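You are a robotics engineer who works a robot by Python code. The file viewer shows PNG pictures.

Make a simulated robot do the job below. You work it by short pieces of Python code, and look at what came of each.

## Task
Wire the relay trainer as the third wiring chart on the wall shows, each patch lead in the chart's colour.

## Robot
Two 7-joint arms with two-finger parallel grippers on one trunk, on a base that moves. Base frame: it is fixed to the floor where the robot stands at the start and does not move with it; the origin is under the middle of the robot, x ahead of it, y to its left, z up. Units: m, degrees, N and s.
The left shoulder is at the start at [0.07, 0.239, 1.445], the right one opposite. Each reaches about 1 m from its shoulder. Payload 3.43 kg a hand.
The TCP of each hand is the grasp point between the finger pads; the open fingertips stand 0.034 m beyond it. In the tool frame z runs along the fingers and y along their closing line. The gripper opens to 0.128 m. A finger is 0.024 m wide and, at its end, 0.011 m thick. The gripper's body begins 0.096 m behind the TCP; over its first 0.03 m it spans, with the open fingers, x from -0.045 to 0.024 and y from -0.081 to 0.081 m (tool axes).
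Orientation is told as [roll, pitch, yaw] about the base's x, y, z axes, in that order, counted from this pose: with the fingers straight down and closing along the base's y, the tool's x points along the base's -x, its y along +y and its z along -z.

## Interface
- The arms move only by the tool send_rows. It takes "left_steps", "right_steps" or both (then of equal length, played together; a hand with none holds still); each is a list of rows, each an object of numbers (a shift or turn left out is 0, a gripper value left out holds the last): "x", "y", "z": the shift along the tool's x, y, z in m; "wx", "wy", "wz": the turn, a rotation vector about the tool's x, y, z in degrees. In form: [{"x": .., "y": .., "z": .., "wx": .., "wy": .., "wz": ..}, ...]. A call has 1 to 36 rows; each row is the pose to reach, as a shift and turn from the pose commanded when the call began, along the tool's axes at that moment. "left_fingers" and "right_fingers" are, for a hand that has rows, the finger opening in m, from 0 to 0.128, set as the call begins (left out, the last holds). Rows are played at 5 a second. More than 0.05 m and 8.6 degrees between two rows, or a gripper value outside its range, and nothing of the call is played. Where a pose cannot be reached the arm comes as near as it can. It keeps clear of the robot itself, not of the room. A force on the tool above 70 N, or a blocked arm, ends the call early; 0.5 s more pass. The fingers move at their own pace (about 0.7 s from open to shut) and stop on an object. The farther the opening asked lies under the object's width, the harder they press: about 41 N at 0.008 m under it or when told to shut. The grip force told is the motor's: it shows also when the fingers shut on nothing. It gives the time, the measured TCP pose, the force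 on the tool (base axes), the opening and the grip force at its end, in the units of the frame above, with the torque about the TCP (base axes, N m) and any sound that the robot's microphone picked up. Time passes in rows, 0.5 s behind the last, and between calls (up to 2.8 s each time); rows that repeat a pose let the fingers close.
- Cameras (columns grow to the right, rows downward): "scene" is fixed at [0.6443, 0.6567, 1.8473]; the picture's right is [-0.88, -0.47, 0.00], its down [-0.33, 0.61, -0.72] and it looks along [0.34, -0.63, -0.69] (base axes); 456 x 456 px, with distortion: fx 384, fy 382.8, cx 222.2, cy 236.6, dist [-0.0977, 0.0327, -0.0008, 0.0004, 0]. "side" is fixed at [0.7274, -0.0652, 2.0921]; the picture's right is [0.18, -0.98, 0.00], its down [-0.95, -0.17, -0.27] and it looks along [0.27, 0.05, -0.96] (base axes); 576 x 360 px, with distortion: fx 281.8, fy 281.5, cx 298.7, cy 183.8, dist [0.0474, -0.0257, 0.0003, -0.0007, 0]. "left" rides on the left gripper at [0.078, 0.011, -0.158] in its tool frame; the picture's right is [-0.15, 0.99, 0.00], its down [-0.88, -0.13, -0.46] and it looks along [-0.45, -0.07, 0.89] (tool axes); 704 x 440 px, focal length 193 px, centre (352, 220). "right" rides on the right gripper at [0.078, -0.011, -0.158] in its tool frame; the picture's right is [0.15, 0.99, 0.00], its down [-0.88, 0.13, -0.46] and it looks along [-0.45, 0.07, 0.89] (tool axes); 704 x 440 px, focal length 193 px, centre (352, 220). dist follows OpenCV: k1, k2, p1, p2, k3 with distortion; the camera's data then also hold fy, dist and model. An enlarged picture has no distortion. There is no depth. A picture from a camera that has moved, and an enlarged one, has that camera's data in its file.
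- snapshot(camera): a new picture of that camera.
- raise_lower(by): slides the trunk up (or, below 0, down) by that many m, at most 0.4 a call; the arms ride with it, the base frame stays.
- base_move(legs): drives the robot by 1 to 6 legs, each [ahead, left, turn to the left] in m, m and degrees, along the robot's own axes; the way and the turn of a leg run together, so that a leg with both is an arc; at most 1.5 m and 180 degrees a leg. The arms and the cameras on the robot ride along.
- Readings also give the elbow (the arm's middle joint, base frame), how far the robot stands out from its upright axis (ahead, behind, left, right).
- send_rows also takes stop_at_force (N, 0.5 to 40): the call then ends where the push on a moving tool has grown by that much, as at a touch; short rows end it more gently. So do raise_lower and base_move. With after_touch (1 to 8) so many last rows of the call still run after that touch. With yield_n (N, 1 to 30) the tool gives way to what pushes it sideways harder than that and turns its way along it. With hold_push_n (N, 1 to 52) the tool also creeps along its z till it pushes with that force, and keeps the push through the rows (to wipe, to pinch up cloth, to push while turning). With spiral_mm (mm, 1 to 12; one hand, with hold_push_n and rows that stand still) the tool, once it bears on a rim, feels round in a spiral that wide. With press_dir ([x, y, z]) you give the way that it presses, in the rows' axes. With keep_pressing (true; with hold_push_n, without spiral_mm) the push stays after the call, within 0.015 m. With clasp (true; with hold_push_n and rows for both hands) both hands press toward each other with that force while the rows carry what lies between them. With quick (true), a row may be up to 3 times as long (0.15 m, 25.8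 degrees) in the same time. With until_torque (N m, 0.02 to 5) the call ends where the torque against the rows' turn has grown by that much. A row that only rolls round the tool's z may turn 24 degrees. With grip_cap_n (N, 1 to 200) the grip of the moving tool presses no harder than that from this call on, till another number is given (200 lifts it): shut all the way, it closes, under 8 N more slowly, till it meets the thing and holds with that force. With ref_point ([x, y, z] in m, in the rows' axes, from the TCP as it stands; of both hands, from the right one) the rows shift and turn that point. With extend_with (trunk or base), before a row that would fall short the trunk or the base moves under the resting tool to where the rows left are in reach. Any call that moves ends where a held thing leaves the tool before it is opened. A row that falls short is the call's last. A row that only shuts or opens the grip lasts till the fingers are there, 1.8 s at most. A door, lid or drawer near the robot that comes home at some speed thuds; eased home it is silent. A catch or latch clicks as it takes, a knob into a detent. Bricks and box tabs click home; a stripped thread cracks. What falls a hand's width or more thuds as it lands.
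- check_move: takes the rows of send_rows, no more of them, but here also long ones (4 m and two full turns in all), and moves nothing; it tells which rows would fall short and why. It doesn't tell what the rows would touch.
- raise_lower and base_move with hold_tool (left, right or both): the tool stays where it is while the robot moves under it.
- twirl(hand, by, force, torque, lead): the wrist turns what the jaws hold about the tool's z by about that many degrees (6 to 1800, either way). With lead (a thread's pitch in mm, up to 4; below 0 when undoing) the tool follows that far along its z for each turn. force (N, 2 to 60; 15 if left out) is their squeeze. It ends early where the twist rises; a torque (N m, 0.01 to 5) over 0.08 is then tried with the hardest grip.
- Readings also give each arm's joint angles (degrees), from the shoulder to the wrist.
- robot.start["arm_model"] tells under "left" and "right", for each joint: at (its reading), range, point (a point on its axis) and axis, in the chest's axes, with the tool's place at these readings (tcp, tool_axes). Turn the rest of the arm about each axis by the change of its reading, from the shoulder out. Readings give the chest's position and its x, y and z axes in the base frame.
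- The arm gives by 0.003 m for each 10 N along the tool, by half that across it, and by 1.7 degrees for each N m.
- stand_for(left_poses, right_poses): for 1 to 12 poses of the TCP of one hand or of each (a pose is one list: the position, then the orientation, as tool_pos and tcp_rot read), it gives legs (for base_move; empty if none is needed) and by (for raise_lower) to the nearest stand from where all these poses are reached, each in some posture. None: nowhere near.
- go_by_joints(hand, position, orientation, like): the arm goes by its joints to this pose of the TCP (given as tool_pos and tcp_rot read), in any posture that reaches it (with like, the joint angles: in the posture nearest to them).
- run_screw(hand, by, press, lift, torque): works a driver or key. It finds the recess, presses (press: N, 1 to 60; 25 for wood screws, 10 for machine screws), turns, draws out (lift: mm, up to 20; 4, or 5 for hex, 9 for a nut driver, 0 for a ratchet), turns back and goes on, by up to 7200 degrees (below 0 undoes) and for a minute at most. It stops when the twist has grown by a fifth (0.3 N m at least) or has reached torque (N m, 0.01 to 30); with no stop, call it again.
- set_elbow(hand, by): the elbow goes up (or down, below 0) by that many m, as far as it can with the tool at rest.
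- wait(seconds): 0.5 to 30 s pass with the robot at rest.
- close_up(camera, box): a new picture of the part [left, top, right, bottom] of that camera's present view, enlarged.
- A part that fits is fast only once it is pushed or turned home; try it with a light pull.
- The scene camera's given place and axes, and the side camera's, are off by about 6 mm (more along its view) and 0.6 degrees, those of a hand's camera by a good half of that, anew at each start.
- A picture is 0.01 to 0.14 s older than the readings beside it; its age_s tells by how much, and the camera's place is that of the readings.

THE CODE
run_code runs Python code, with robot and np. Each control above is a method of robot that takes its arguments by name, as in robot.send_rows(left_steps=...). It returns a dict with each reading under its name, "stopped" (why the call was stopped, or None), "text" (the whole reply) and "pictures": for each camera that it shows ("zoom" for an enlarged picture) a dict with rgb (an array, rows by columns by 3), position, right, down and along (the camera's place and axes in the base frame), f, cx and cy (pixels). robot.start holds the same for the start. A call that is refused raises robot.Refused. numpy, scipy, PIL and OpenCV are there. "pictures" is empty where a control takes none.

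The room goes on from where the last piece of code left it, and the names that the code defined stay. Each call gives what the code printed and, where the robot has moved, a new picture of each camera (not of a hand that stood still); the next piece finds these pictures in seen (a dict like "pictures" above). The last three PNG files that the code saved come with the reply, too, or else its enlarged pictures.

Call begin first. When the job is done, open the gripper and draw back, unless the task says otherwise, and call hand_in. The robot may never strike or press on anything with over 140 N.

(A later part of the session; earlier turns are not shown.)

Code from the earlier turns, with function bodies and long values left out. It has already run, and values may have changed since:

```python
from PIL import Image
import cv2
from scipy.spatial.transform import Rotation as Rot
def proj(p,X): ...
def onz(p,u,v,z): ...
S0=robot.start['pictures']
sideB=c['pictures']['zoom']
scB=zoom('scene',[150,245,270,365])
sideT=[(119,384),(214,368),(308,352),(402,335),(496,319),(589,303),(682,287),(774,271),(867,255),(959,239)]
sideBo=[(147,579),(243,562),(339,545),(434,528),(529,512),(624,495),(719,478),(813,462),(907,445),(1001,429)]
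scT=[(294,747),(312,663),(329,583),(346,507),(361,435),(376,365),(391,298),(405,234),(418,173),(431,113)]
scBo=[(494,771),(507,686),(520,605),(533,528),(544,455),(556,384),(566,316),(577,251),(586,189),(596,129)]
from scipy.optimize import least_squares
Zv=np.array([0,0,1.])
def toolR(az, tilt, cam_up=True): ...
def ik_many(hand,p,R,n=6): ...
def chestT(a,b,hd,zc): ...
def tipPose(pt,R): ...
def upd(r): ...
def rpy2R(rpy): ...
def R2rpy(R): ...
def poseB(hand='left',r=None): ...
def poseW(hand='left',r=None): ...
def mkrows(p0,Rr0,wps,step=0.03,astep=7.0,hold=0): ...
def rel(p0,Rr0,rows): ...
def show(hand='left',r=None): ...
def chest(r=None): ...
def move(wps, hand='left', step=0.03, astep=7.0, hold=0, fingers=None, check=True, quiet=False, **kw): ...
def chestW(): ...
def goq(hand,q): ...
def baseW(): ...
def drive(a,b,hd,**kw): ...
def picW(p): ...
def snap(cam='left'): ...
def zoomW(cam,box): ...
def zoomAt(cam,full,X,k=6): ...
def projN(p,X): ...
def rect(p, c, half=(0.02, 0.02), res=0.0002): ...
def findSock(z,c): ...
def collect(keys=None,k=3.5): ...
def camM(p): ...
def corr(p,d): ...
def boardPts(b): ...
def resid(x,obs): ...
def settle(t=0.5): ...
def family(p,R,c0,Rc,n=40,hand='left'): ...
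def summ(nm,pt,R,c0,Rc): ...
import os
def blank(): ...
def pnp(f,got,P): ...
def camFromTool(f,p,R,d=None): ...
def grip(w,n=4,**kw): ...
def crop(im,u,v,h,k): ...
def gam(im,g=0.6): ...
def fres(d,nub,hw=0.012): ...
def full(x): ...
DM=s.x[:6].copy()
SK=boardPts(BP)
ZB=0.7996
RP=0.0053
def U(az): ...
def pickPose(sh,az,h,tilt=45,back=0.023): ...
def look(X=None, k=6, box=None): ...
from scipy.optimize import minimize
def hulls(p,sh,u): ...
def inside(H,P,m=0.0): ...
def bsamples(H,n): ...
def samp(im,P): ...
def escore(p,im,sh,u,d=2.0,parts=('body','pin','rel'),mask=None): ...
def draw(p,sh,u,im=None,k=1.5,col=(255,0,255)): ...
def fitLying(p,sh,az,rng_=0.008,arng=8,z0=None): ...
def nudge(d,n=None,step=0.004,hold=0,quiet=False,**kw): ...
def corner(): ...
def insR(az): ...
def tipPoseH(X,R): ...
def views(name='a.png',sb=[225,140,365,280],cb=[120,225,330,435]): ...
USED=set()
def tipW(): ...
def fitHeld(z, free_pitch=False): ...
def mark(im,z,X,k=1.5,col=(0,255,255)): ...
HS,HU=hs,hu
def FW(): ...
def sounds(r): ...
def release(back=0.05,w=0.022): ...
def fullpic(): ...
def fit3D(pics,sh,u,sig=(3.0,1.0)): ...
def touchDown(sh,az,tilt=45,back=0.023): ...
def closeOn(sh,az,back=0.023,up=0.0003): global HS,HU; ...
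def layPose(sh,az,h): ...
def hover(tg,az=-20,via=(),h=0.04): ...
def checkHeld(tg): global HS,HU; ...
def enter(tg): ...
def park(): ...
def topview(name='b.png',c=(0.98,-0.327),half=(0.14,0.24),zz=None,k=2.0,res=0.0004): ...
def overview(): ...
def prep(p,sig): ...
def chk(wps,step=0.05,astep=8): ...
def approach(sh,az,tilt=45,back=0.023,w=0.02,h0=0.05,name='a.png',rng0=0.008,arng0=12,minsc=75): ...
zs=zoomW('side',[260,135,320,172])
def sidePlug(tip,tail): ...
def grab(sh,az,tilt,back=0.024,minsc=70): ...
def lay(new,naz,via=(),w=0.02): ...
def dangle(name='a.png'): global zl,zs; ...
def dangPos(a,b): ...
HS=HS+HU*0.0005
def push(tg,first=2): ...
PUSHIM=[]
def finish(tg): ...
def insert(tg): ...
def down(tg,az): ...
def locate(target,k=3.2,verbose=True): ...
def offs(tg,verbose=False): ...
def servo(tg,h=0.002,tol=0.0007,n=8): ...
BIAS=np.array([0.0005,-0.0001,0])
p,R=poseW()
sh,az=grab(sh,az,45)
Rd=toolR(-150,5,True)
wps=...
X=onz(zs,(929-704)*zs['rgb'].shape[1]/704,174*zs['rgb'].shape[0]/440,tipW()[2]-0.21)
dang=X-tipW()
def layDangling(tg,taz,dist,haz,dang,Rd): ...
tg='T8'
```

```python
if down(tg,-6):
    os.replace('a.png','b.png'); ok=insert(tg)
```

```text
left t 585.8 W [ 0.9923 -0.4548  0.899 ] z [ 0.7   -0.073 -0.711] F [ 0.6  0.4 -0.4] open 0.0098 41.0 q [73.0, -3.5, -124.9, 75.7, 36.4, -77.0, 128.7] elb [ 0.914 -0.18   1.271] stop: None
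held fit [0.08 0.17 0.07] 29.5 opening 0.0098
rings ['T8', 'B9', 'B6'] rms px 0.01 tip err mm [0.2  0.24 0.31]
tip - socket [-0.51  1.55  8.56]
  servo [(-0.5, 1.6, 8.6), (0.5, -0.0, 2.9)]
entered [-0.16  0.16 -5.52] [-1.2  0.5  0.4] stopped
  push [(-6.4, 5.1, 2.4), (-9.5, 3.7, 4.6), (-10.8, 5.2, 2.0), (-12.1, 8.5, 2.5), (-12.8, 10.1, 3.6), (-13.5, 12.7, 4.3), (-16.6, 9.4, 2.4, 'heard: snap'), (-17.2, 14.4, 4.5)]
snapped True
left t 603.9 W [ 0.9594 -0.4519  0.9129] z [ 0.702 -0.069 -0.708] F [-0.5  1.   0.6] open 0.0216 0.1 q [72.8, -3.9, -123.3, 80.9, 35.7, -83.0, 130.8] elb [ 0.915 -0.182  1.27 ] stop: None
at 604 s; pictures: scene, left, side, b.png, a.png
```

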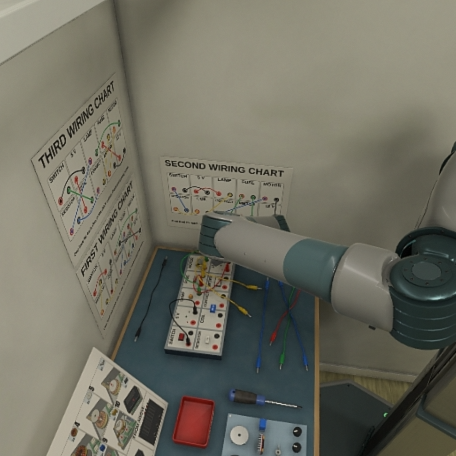

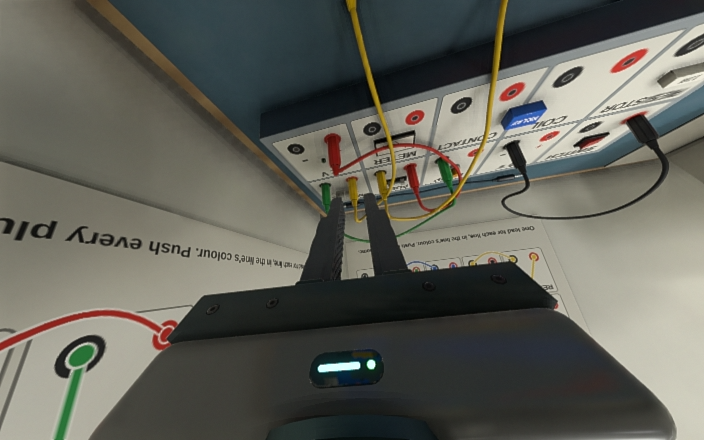

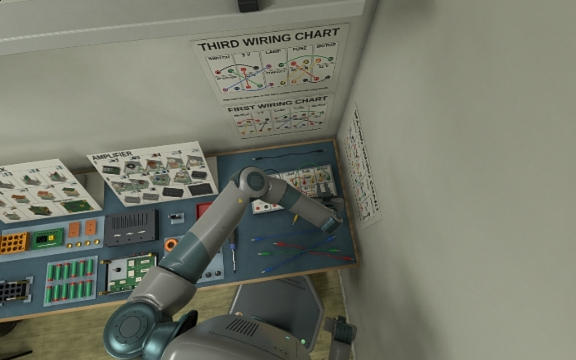

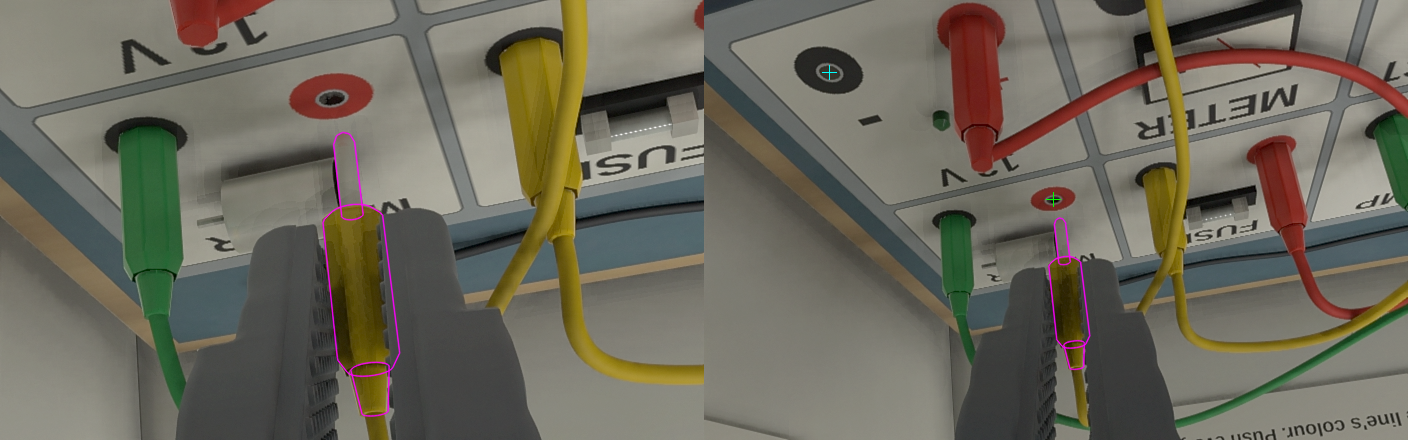

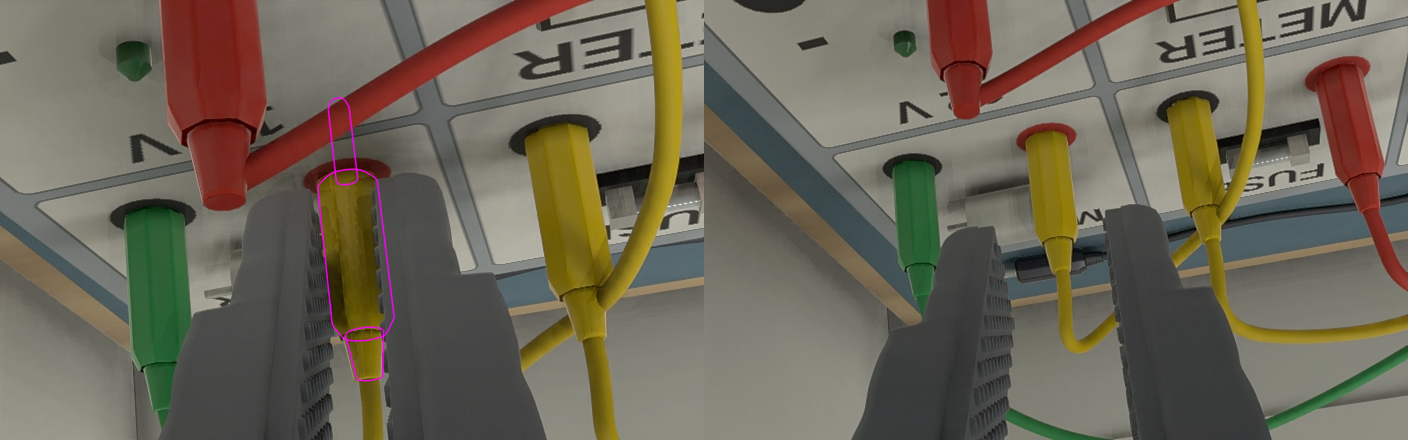

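```python
p,R=poseW()
move([(p+[-0.02,0.0,0.10],R),([0.98,-0.40,1.03],toolR(0,8,False))],hold=1,fingers=0.128); settle()
z=topview('b.png',c=(0.95,-0.40),half=(0.17,0.17),k=1.8,res=0.00036)
z=look([1.0,-0.42,0.87],4); Image.fromarray(gam(z['rgb'][::-1,::-1],0.75)).resize((1056,660),Image.BICUBIC).save('a.png')
```

```text
left t 606.7 W [ 0.9795 -0.3992  1.0272] z [ 0.134 -0.005 -0.991] F [ 0.1 -0.3 -0.1] open 0.1281 0.0 q [82.1, 14.7, -102.1, 88.3, 74.6, -77.4, 105.2] elb [ 0.987 -0.074  1.35 ] stop: None
at 607 s; pictures: scene, left, side, b.png, a.png
```

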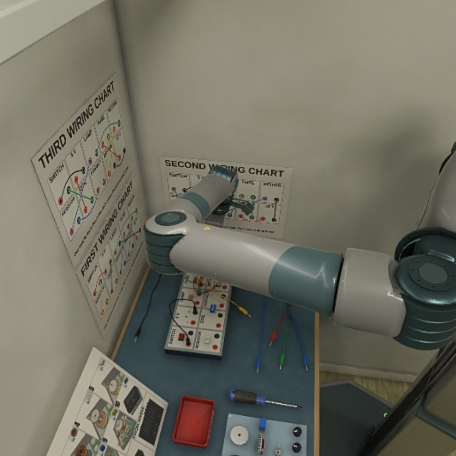

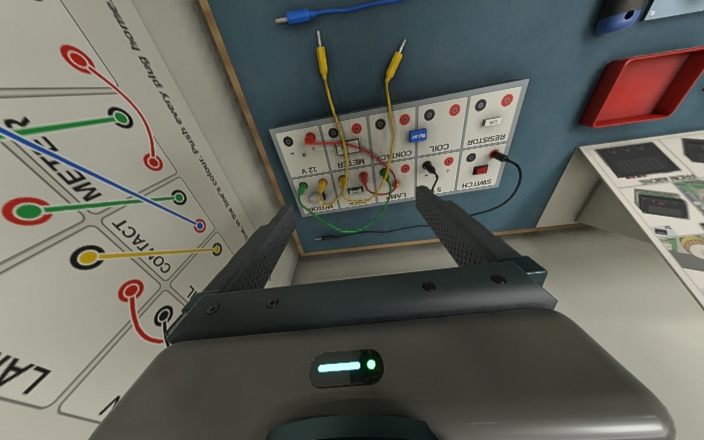

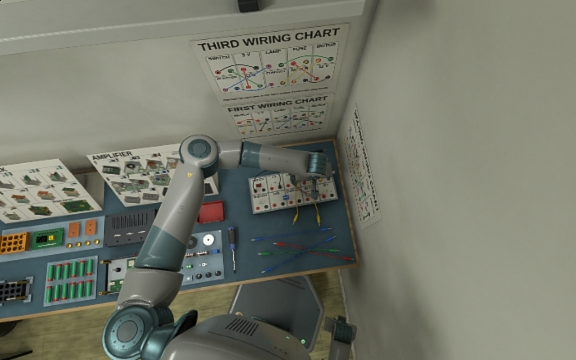

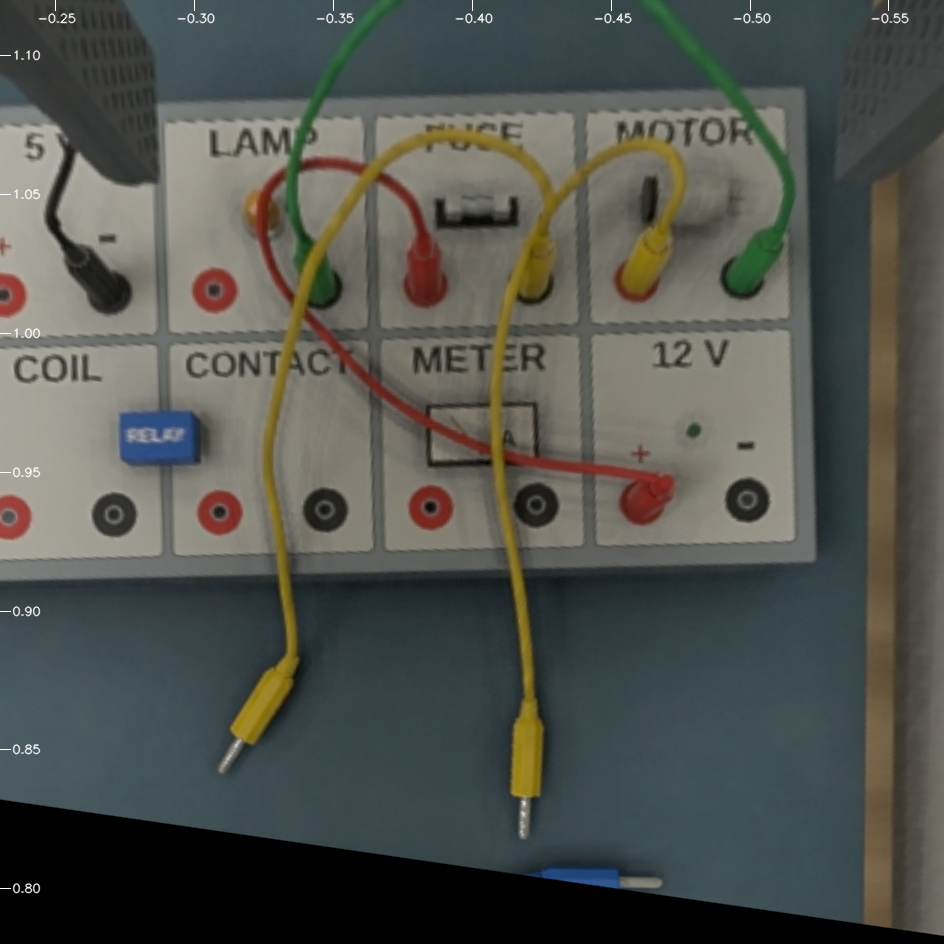

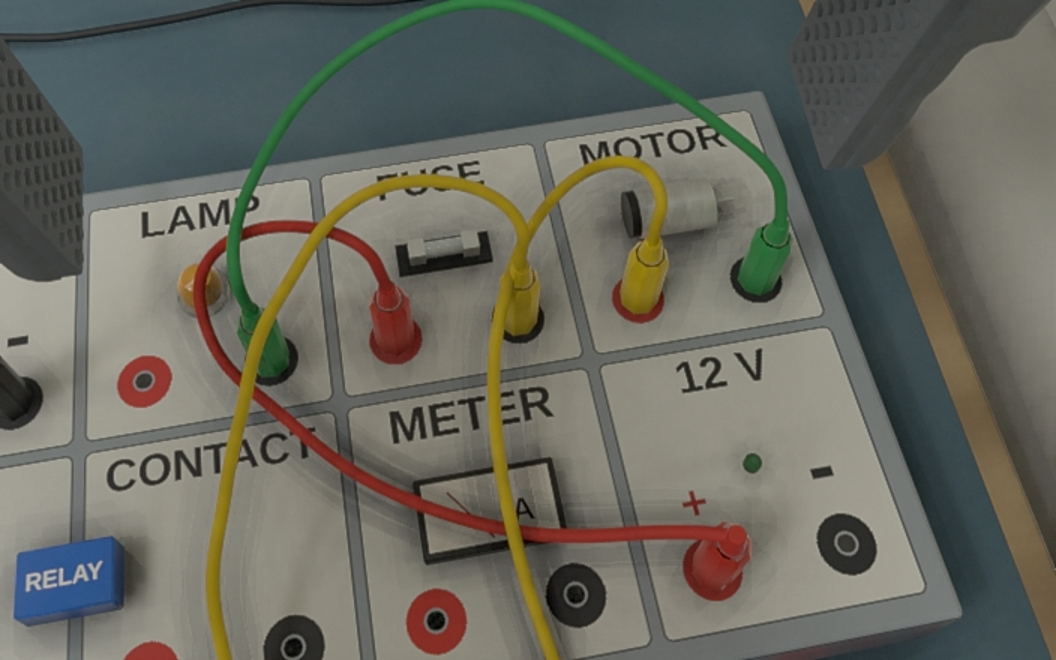

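```python
def handPlug(tip,tail,fit=True):
    p,R=poseW(); f=camFromTool({'f':193.3,'cx':352.,'cy':220.},p,R,DM)
    A=onz(f,*tip,ZB+RP); B=onz(f,*tail,ZB+RP); u=(A-B)/np.linalg.norm(A-B)
    sh=A-u*0.017; az=float(np.degrees(np.arctan2(u[1],u[0])))
    if fit:
        z=look(sh,6); sh,az,sc=fitLying(z,sh,az,0.006,8); print('plug',sh,round(az,1),round(sc))
    return sh,az
Y7=handPlug((405,40),(389,79)); Y8=handPlug((319,30),(325,80))
sh,az=Y7
wps=[pickPose(sh,az,0.15,35,0.025)]
assert chk(wps+[pickPose(sh,az,0,35,0.025)])
move(wps,hold=1,fingers=0.02)
sh,az,sc=approach(sh,az,35,0.025)
```

```text
plug [ 0.8525 -0.3112  0.8049] 147.2 136
plug [ 0.8293 -0.4219  0.8049] 177.6 139
every row is in reach
left t 609.9 W [ 0.882  -0.3306  0.9847] z [-0.481  0.312 -0.819] F [ 0.8 -0.6  0. ] open 0.0201 0.0 q [72.5, 12.2, -98.5, 72.6, 105.9, -93.3, 55.0] elb [ 0.969 -0.08   1.284] stop: None
left t 614.4 W [ 0.88   -0.3305  0.8855] z [-0.481  0.312 -0.819] F [-0.1  0.1 -0.4] open 0.0201 0.2 q [65.0, 7.7, -101.0, 59.6, 101.3, -89.0, 46.4] elb [ 0.938 -0.103  1.228] stop: None
fit [ 0.8521 -0.3109  0.8049] 146.4 130
left t 617.1 W [ 0.8833 -0.3302  0.8453] z [-0.479  0.319 -0.818] F [ 0.4 -0.3 -0.3] open 0.0201 0.1 q [61.5, 4.6, -101.3, 51.0, 99.4, -88.1, 40.9] elb [ 0.917 -0.12   1.203] stop: None
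fit [ 0.8539 -0.3108  0.8049] 146.5 129
at 618 s; pictures: scene, left, side, a.png
```

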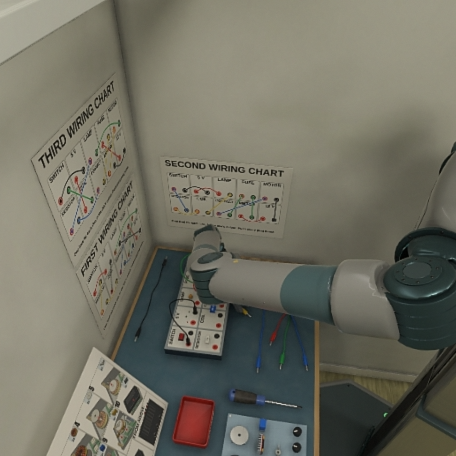

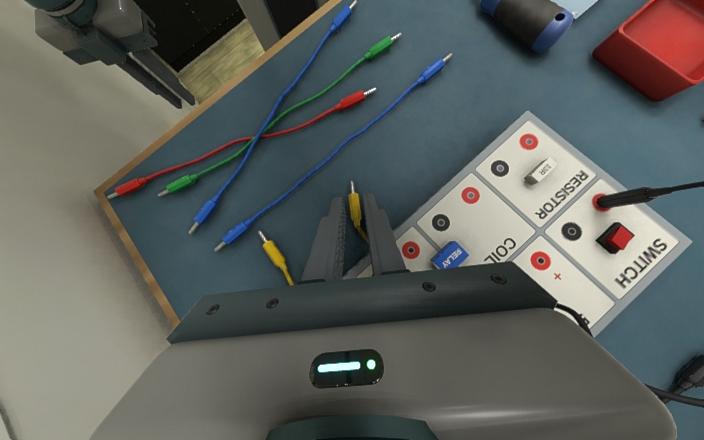

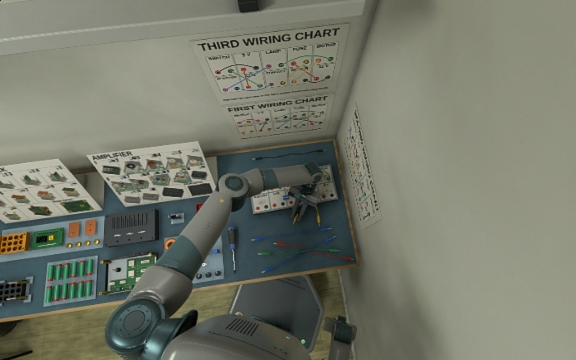

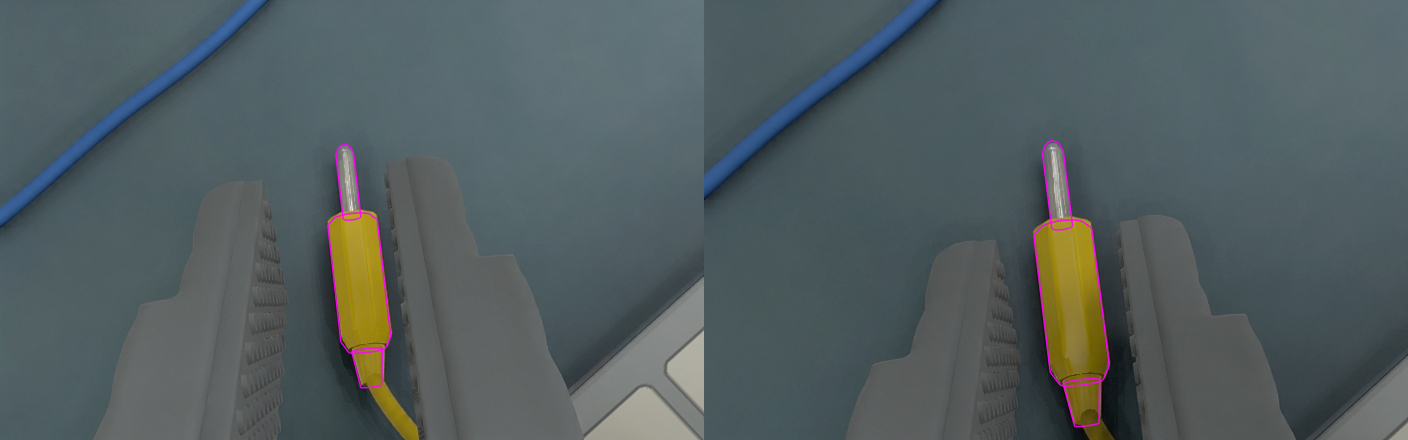

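```python
SCN=picW(S0['scene'])
# calibrate the two fixed cameras on the sockets
def calFixed(pic,pts):
    P=[SK[n+str(i)] for n in 'TB' for i in range(10)]; uv=np.array(pts)/2
    s2=least_squares(lambda d:np.r_[(projN(corr(pic,d),np.array(P))-uv).ravel()/0.4,d[:3]/0.008,d[3:]/0.012],np.zeros(6),x_scale=0.001); print(s2.x*1000,np.std(s2.fun[:-6])*0.4); return s2.x
DSC=calFixed(picW(scB),scT+scBo); DSD=calFixed(picW(sideB),sideT+sideBo)
def lookFixed(cam,X,k=6):
    d=DSC if cam=='scene' else DSD
    return corr(zoomAt(cam,corr(picW(S0[cam]),d),X,k),d)
def bigcrop(z,X,sh,u,h=70,k=5):
    im=draw(z,sh,u,k=k); c=(proj(z,X)*k).astype(int); raw=cv2.resize(gam(z['rgb'],0.7),None,fx=k,fy=k,interpolation=cv2.INTER_CUBIC)
    sl=(slice(max(0,c[1]-h*k),c[1]+h*k),slice(max(0,c[0]-h*k),c[0]+h*k)); return np.hstack([raw[sl],im[sl]])
zc=lookFixed('scene',sh); Image.fromarray(bigcrop(zc,sh,sh,U(az))).save('a.png')
```

```text
[-1.0601 -3.0308 -6.9998 -1.1924  4.5472  4.0108] 0.1634087504087256
[0.8195 2.2315 0.9636 2.7627 2.6191 1.0423] 0.1263219708450033
at 618 s; pictures: a.png
```

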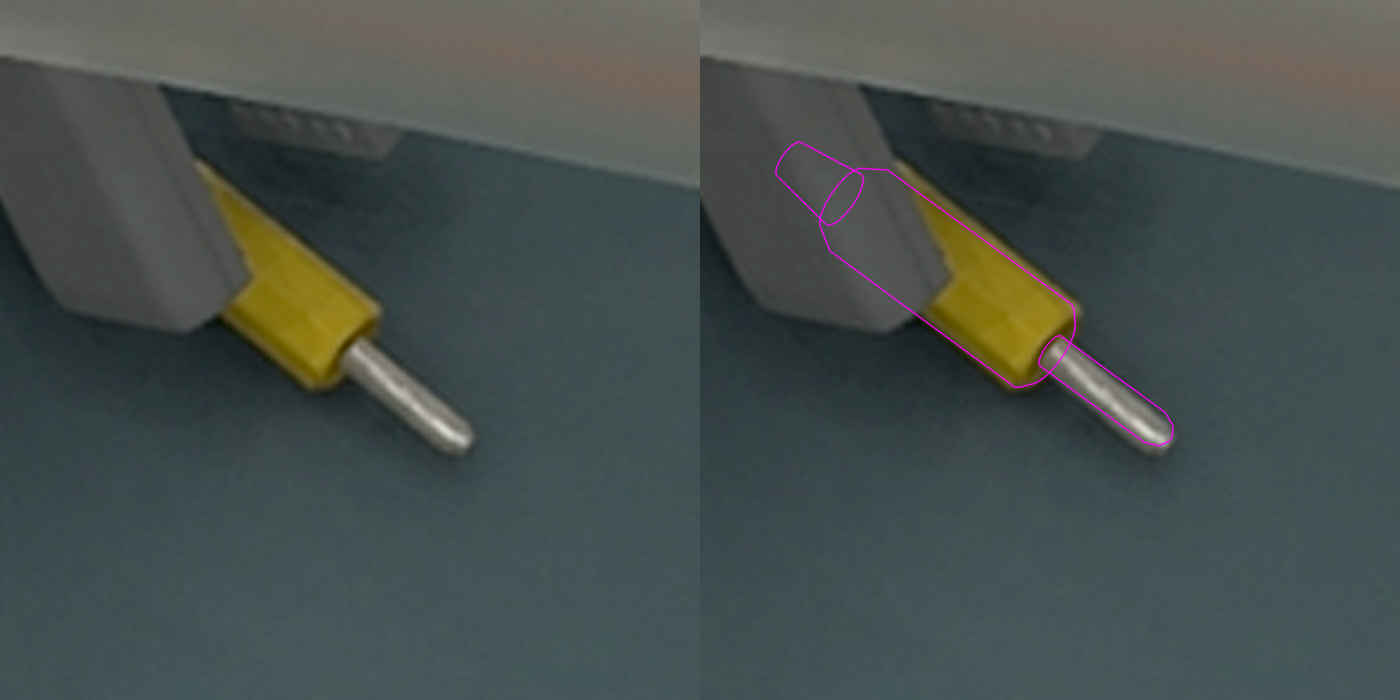

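```python
def fitPitch(zh,zc,sh,az,verbose=True):
    imh=prep(zh,1.0); imc=prep(zc,0.8); u0=U(az); v0=U(az+90)
    def mk(x,pt):
        uu=U(az+x[2])*np.cos(np.radians(pt))-Zv*np.sin(np.radians(pt))
        return np.array([sh[0],sh[1],ZB+RP+max(0,np.sin(np.radians(pt))*0.0155-0.0033)])+u0*x[0]/1000+v0*x[1]/1000,uu
    out=[]
    for pt in (0,2,4,6,8,10,12,15,18):
        s1=minimize(lambda x:-escore(zh,imh,*mk(x,pt)),np.zeros(3),method='Nelder-Mead',options=dict(initial_simplex=np.vstack([np.zeros(3),np.diag([.7,.4,1])]),xatol=0.03,fatol=0.03))
        s_,uu=mk(s1.x,pt); s2=0
        if zc is not None:
            fn=lambda y:-escore(zc,imc,s_+(zc['right']*y[0]+zc['down']*y[1])/1000,uu,d=1.3)
            y0=min([(fn([i,j]),i,j) for i in np.arange(-2,2.1,0.5) for j in np.arange(-2,2.1,0.5)])[1:]
            s2=-minimize(fn,y0,method='Nelder-Mead',options=dict(initial_simplex=np.vstack([y0,y0+np.eye(2)*0.3]),xatol=0.03,fatol=0.03)).fun
        out.append((pt,-s1.fun,s2,s_,uu))
    if verbose: print('pitch',[(o[0],round(float(o[1]),1),round(float(o[2]),1)) for o in out])
    return max(out,key=lambda o:o[1]+o[2])
z=look(sh); o=fitPitch(z,zc,sh,az); print(o)
Image.fromarray(np.hstack([cv2.resize(bigcrop(zc,sh,o[3],o[4]),(880,440)),draw(z,o[3],o[4],k=1)[:,100:600]])).save('a.png')
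```

```text
pitch [(0, 129.0, 98.7), (2, 129.0, 98.8), (4, 129.9, 99.0), (6, 128.2, 100.8), (8, 128.0, 101.6), (10, 127.0, 102.5), (12, 125.2, 102.6), (15, 122.7, 99.7), (18, 122.0, 94.0)]
(8, np.float64(127.95024871826172), np.float64(101.56016540527344), array([ 0.8536, -0.3107,  0.8049]), array([-0.8267,  0.5452, -0.1392]))
at 618 s; pictures: a.png
```

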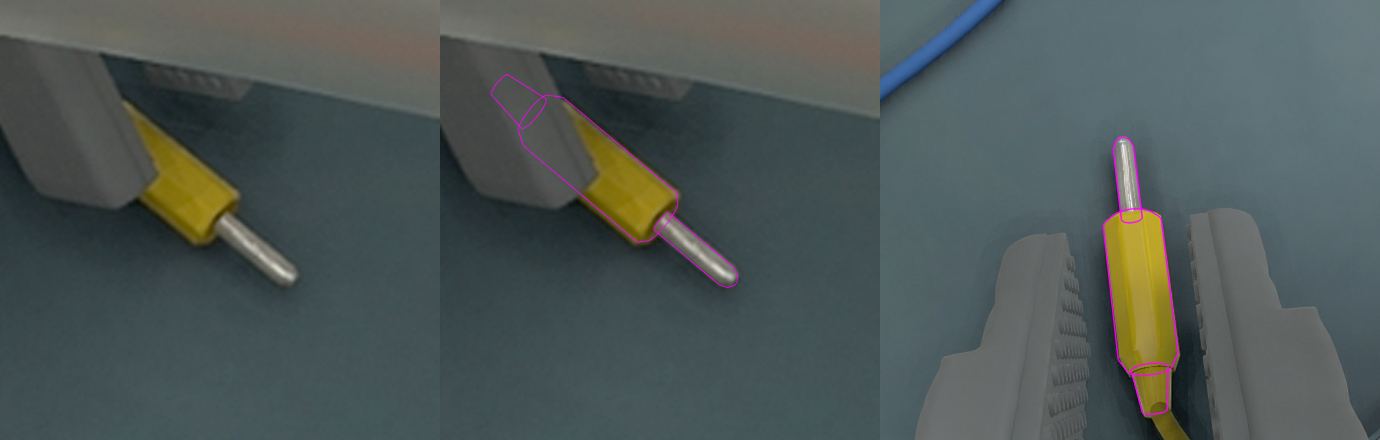

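```python
def grab2(sh,az,tilt,back=0.025,minsc=70):
    global HS,HU,PIT
    sh,az,sc,z,h=touchDown(sh,az,tilt,back)
    if not(h<0.003 and sc>minsc):
        Image.fromarray(draw(z,sh,U(az))).save('a.png'); raise RuntimeError('not down or no fit')
    d=sh-U(az)*back-corner(); d[2]=0.0003
    nudge(d,hold=1,quiet=True)
    z=look(sh); sh,az,sc=fitLying(z,sh,az,0.002,4); zc=lookFixed('scene',sh); o=fitPitch(z,zc,sh,az); p,R=poseW()
    PIT=dict(sh=o[3],az=az,p=p,R=R)
    setPitch(o[0])
    r=grip(0.0,n=5); print('closed',r['left_opening'],r['left_finger_force'],'pitch',o[0],'HS',HS,'HU',HU)
    zc2=lookFixed('scene',sh)
    def cc(zz):
        im=bigcrop(zz,sh,o[3],o[4],h=55,k=4); return cv2.resize(im,(880,440))
    Image.fromarray(np.hstack([cc(zc2),draw(z,o[3],o[4],k=1)[:,100:600]])).save('c.png')
    assert 0.0085<r['left_opening']<0.0112
    return sh,az
def setPitch(pt):
    global HS,HU
    R,p=PIT['R'],PIT['p']; uu=U(PIT['az'])*np.cos(np.radians(pt))-Zv*np.sin(np.radians(pt))
    HS=R.T@(PIT['sh']-p); HS[1]=0; HU=R.T@uu; HU[1]=0; HU/=np.linalg.norm(HU)
sh,az=grab2(sh,az,35,0.024)
```

```text
touch True corner h mm 0.2 behind 24.2 side -0.3 az 146.7 sc 129
pitch [(0, 128.5, 95.0), (2, 129.8, 96.5), (4, 130.0, 99.2), (6, 128.2, 100.7), (8, 128.0, 101.5), (10, 127.1, 102.4), (12, 125.1, 103.1), (15, 122.8, 100.0), (18, 122.0, 97.4)]
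closed 0.0095 41.5 pitch 8 HS [0.0107 0.     0.0435] HU [0.7337 0.     0.6794]
at 623 s; pictures: scene, left, side, c.png
```

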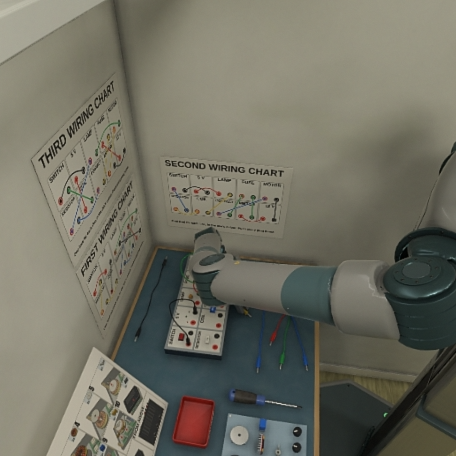

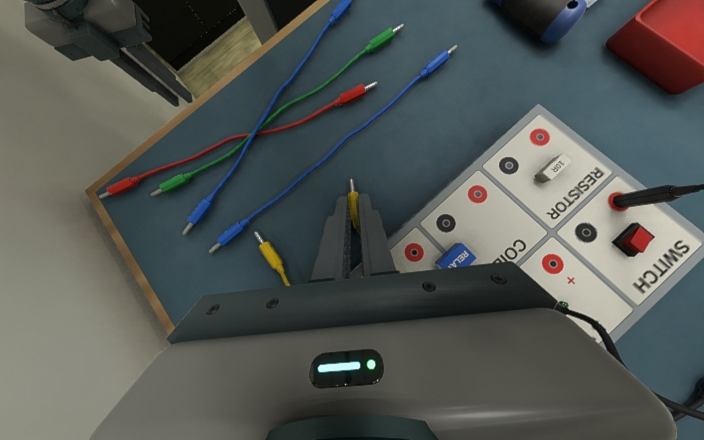

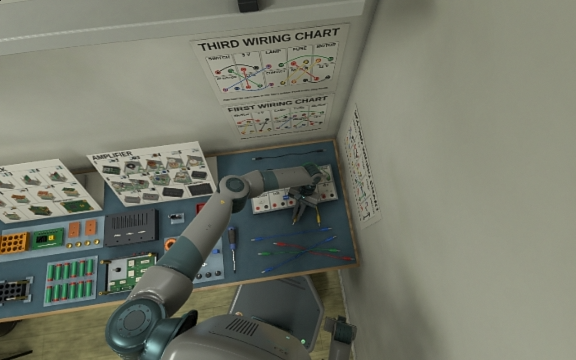

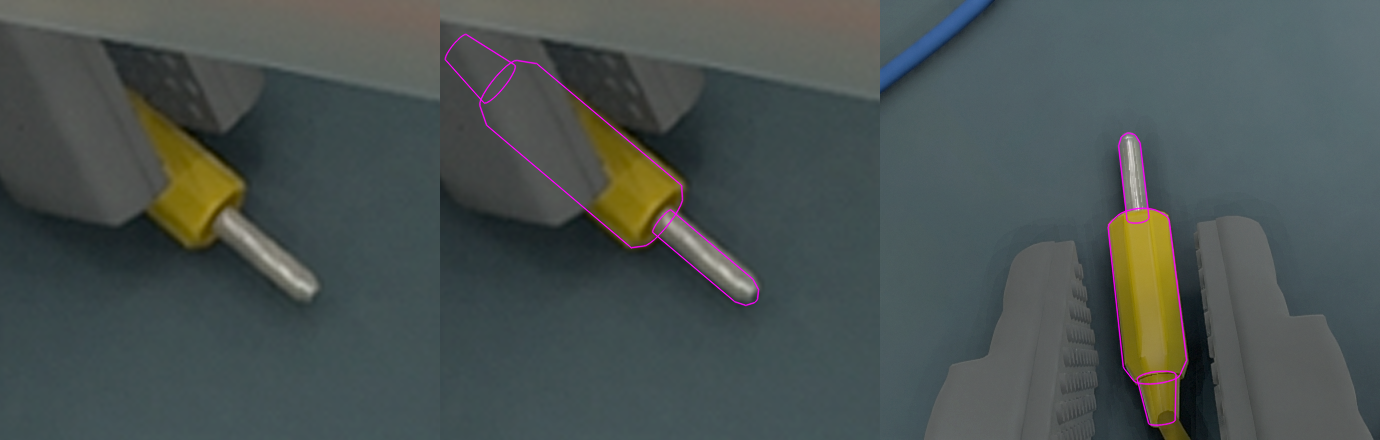

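```python
setPitch(11)
nudge([0,0,0.05],step=0.01)
tg='B5'
hover(tg,-10,via=[tipPoseH([0.87,-0.335,0.885],toolR(160,5,True))],h=0.04)
views('b.png')
```

```text
left t 624.5 W [ 0.8809 -0.3292  0.8879] z [-0.478  0.315 -0.82 ] F [0.1 0.5 0.2] open 0.0095 41.0 q [64.2, 8.2, -99.1, 60.3, 99.5, -90.0, 46.4] elb [ 0.937 -0.099  1.221] stop: None
left t 627.9 W [ 0.9145 -0.3414  0.9285] z [ 0.686 -0.123 -0.717] F [-0.5  0.2  0.4] open 0.0095 41.2 q [67.9, 11.1, -118.2, 107.3, 22.7, -96.8, 130.7] elb [ 0.954 -0.079  1.239] stop: None
left t 629.6 W [ 0.9168 -0.3439  0.8982] z [ 0.687 -0.125 -0.716] F [-0.8  0.1 -0.6] open 0.0095 41.3 q [65.6, 10.3, -119.5, 103.1, 20.4, -93.9, 131.1] elb [ 0.944 -0.081  1.223] stop: None
held fit [-0.94  0.09 -0.1 ] 23.4 opening 0.0095
rings ['T2', 'B3', 'T4', 'B4', 'B5', 'B6'] rms px 0.05 tip err mm [ 0.05 -0.3   0.49]
tip - socket [ 1.   -1.53  9.29]
at 630 s; pictures: scene, left, side, a.png, b.png
```

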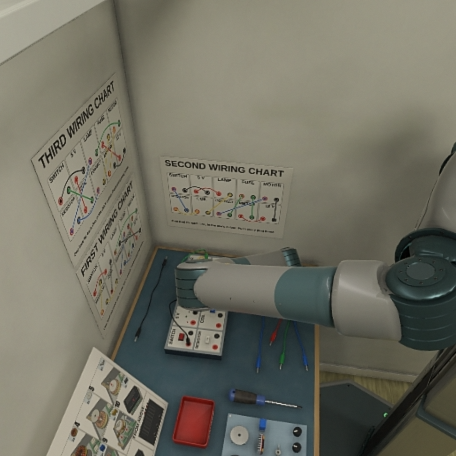

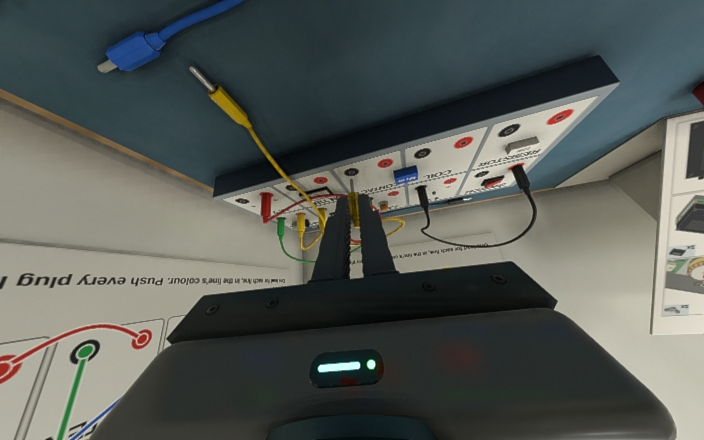

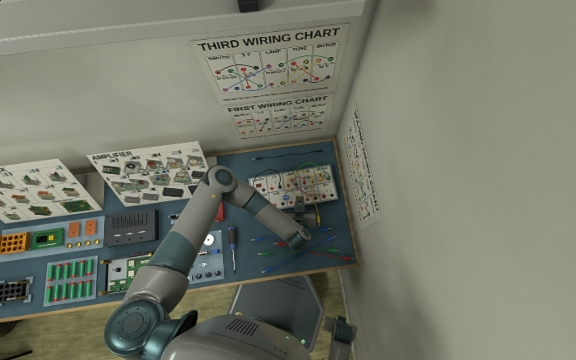

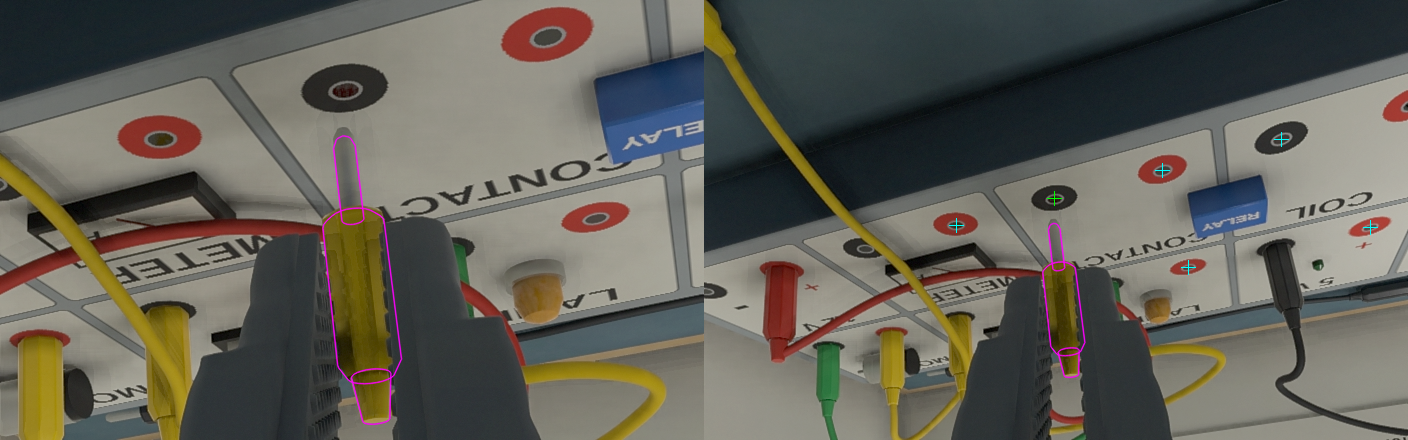

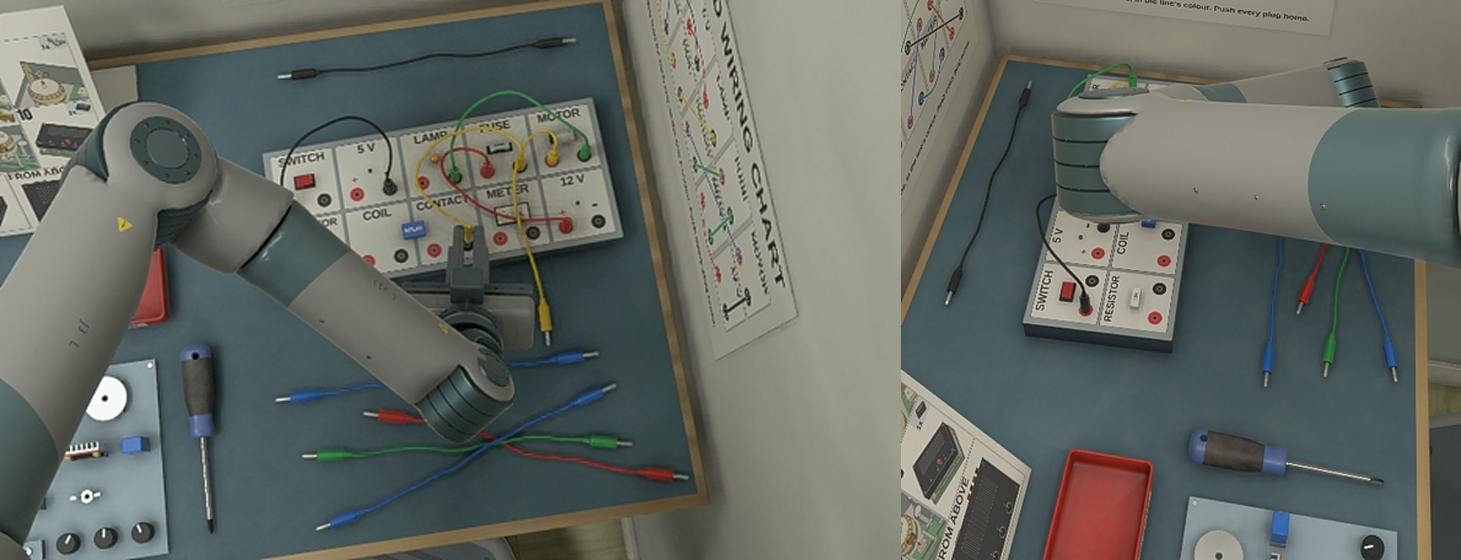

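```python
z=look(tipW()+[0,0,0.025],6); p,R=poseW(); im=prep(z,1.0)
def edgeonly(z,im,sh,u): return escore(z,im,sh,u,parts=('pin','rel'))
outs=[]
for pt in (-4,0,4,8,12):
    setPitch(pt); n=np.array([HU[2],0,-HU[0]]); best=None
    def fn(x): return -edgeonly(z,im,p+R@(HS+HU*x[0]/1000+np.array([0,x[1]/1000,0])),R@HU)
    g=min((fn([l,t]),l,t) for l in np.arange(-2,2.1,0.25) for t in np.arange(-0.6,0.7,0.1)); print(pt,np.round(g,2))
    outs.append(cv2.resize(draw(z,p+R@(HS+HU*g[1]/1000+np.array([0,g[2]/1000,0])),R@HU,k=2)[130:830,580:880],(240,560)))
raw=cv2.resize(gam(z['rgb'],0.6),None,fx=2,fy=2,interpolation=cv2.INTER_CUBIC)[130:830,580:880]
Image.fromarray(np.hstack([cv2.resize(raw,(240,560))]+outs)).save('a.png')
```

```text
-4 [-25.26  -0.75   0.2 ]
0 [-25.42  -0.25   0.2 ]
4 [-24.38  -0.5    0.1 ]
8 [-23.66   0.5    0.1 ]
12 [-23.14  -1.     0.1 ]
at 630 s; pictures: a.png
```

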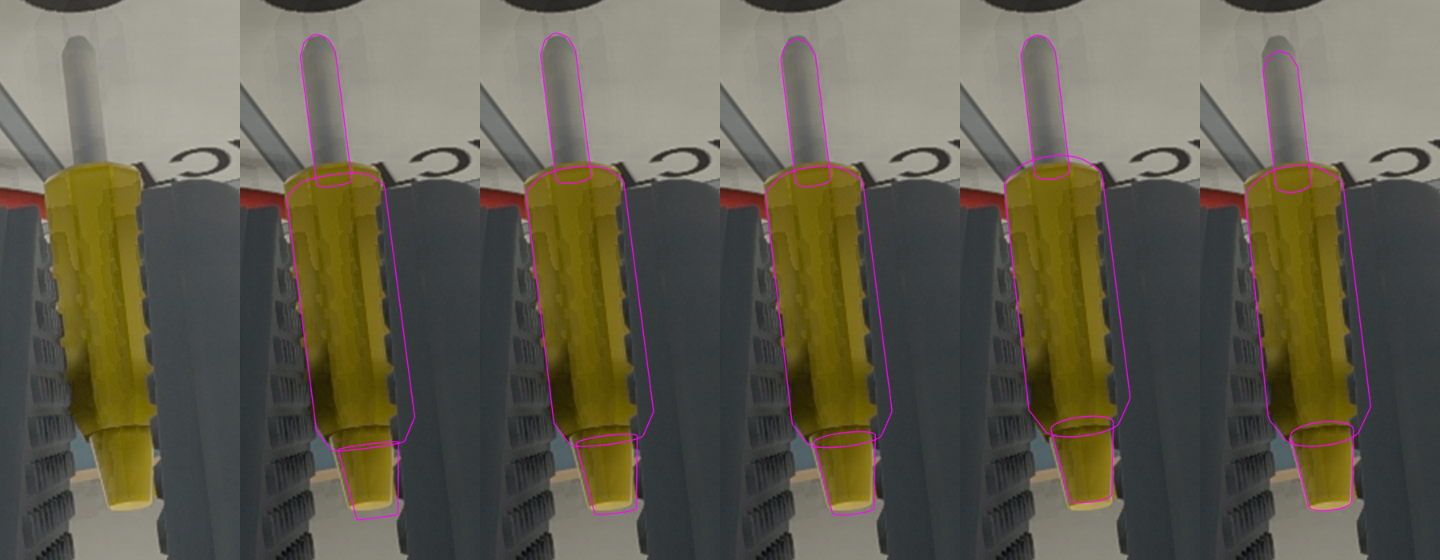

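```python
setPitch(9); HS=HS+HU*0.0006+np.array([0,0.0001,0])
move([tipPoseH(SK[tg]+[0,0,0.008],insR(-10))],hold=2)
ok=insert(tg)
```

```text
left t 630.7 W [ 0.9149 -0.3421  0.8976] z [ 0.71  -0.122 -0.693] F [-0.8  0.3 -0.3] open 0.0095 40.5 q [65.0, 9.5, -120.0, 102.8, 19.3, -96.0, 131.9] elb [ 0.939 -0.086  1.218] stop: None
  servo [(-0.1, -0.2, 8.4), (0.7, 0.2, 3.1)]
entered [ 0.03  0.12 -4.78] [-2.3 -1.1  3.4] 
  push [(-6.4, 5.7, 3.8), (-10.4, 5.0, 4.5), (-11.0, 9.0, 5.3), (-11.6, 10.6, 3.6), (-12.5, 13.6, 3.8), (-15.1, 13.7, 2.9), (-17.0, 13.7, 3.7, 'heard: snap')]
snapped True
left t 645.9 W [ 0.8782 -0.3368  0.9104] z [ 0.709 -0.121 -0.695] F [-1.  -0.7 -0.7] open 0.0216 0.1 q [63.6, 8.5, -119.4, 107.3, 18.9, -101.7, 133.4] elb [ 0.935 -0.09   1.208] stop: None
at 646 s; pictures: scene, left, side, a.png
```

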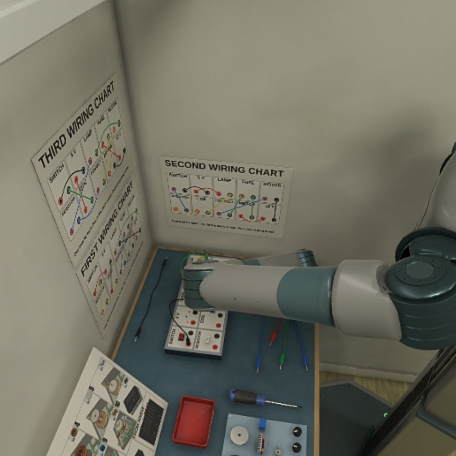

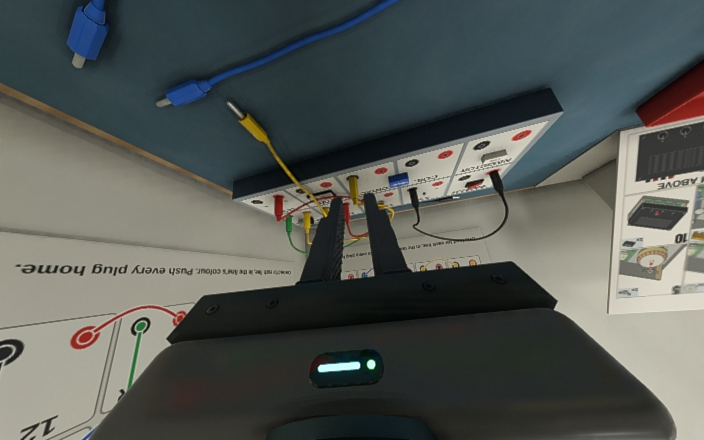

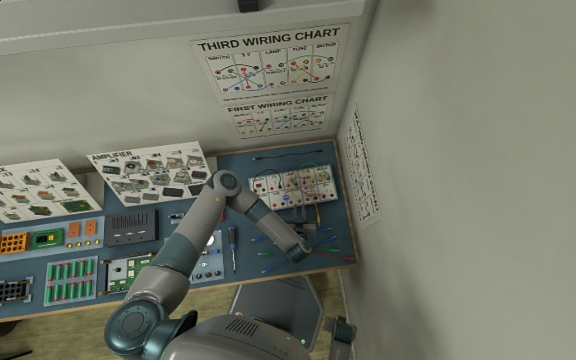

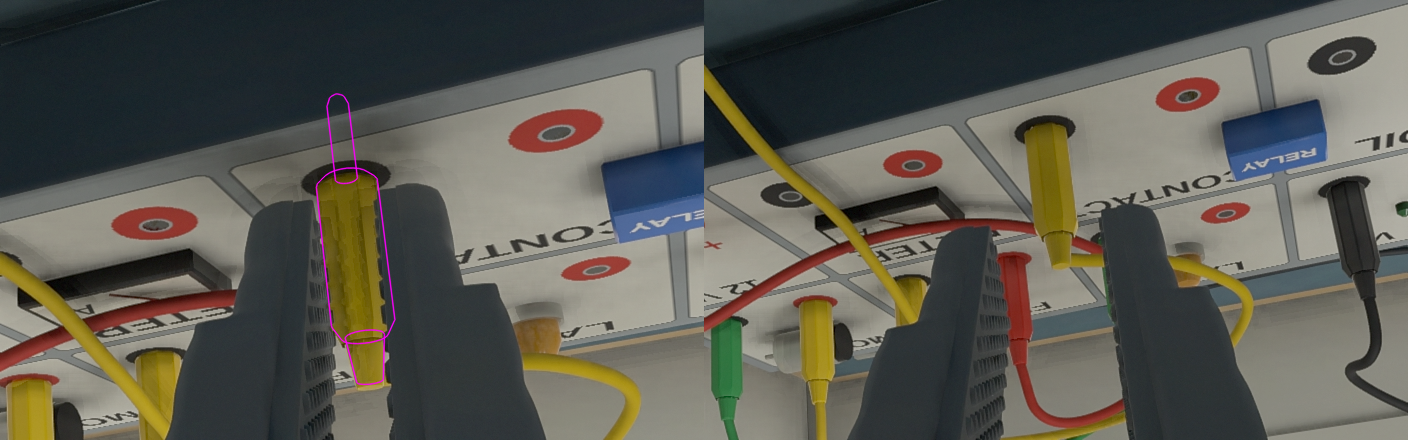

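```python
def push(tg,first=2):
    Fs=None; log=[]; last=None
    for i in range(13):
        r=nudge([0,0,-0.003 if i<first else -0.002],step=0.001,hold=3,quiet=True)
        e,q,dt=offs(tg); sn=sounds(r); F=FW()
        log.append((round(float(e[2])*1000,1),round(float(F[2]),1),round(float(np.hypot(F[0],F[1])),1))+tuple(sn)+((r['stopped'],) if r['stopped'] else ()))
        if Fs is not None and F[2]>max(13,Fs+2.5): break
        if any('snap' in s_ or 'click' in s_ for s_ in sn): Fs=F[2]
        if r['stopped'] or F[2]>21 or np.hypot(F[0],F[1])>12: break
    print('  push',log)
    z=look(tipW()+[0,0,0.025],6); p,R=poseW(); PUSHIM.append(draw(z,p+R@HS,R@HU,k=1)); Image.fromarray(PUSHIM[-1]).save('a.png')
    return Fs is not None
sh,az=Y8; p,R=poseW()
wps=[(p+[-0.02,-0.01,0.08],R),([0.84,-0.40,1.0],toolR(180,0,True)),pickPose(sh,az,0.15,36,0.025)]
assert chk(wps+[pickPose(sh,az,0,36,0.025)])
move(wps,hold=1,fingers=0.02)
sh,az,sc=approach(sh,az,36,0.025)
```

```text
every row is in reach
left t 649.8 W [ 0.8654 -0.423   0.9832] z [-0.587  0.02  -0.809] F [ 0.7 -0.4 -0.5] open 0.0202 0.0 q [60.9, 7.9, -75.8, 65.4, 95.3, -92.4, 79.9] elb [ 0.931 -0.097  1.215] stop: None
left t 655.0 W [ 0.8648 -0.4224  0.8856] z [-0.581  0.031 -0.813] F [ 0.1 -0.1  0.8] open 0.0202 0.2 q [55.7, 2.7, -77.5, 50.1, 90.6, -88.2, 68.6] elb [ 0.899 -0.125  1.178] stop: None
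fit [ 0.8285 -0.4208  0.8049] 176.8 132
left t 657.5 W [ 0.8634 -0.4255  0.8448] z [-0.592  0.034 -0.805] F [0.  0.4 0.7] open 0.0202 0.1 q [53.9, -2.2, -77.4, 37.7, 89.6, -86.8, 59.5] elb [ 0.871 -0.151  1.167] stop: None
fit [ 0.8294 -0.4212  0.8049] 176.9 132
at 658 s; pictures: scene, left, side, a.png
```

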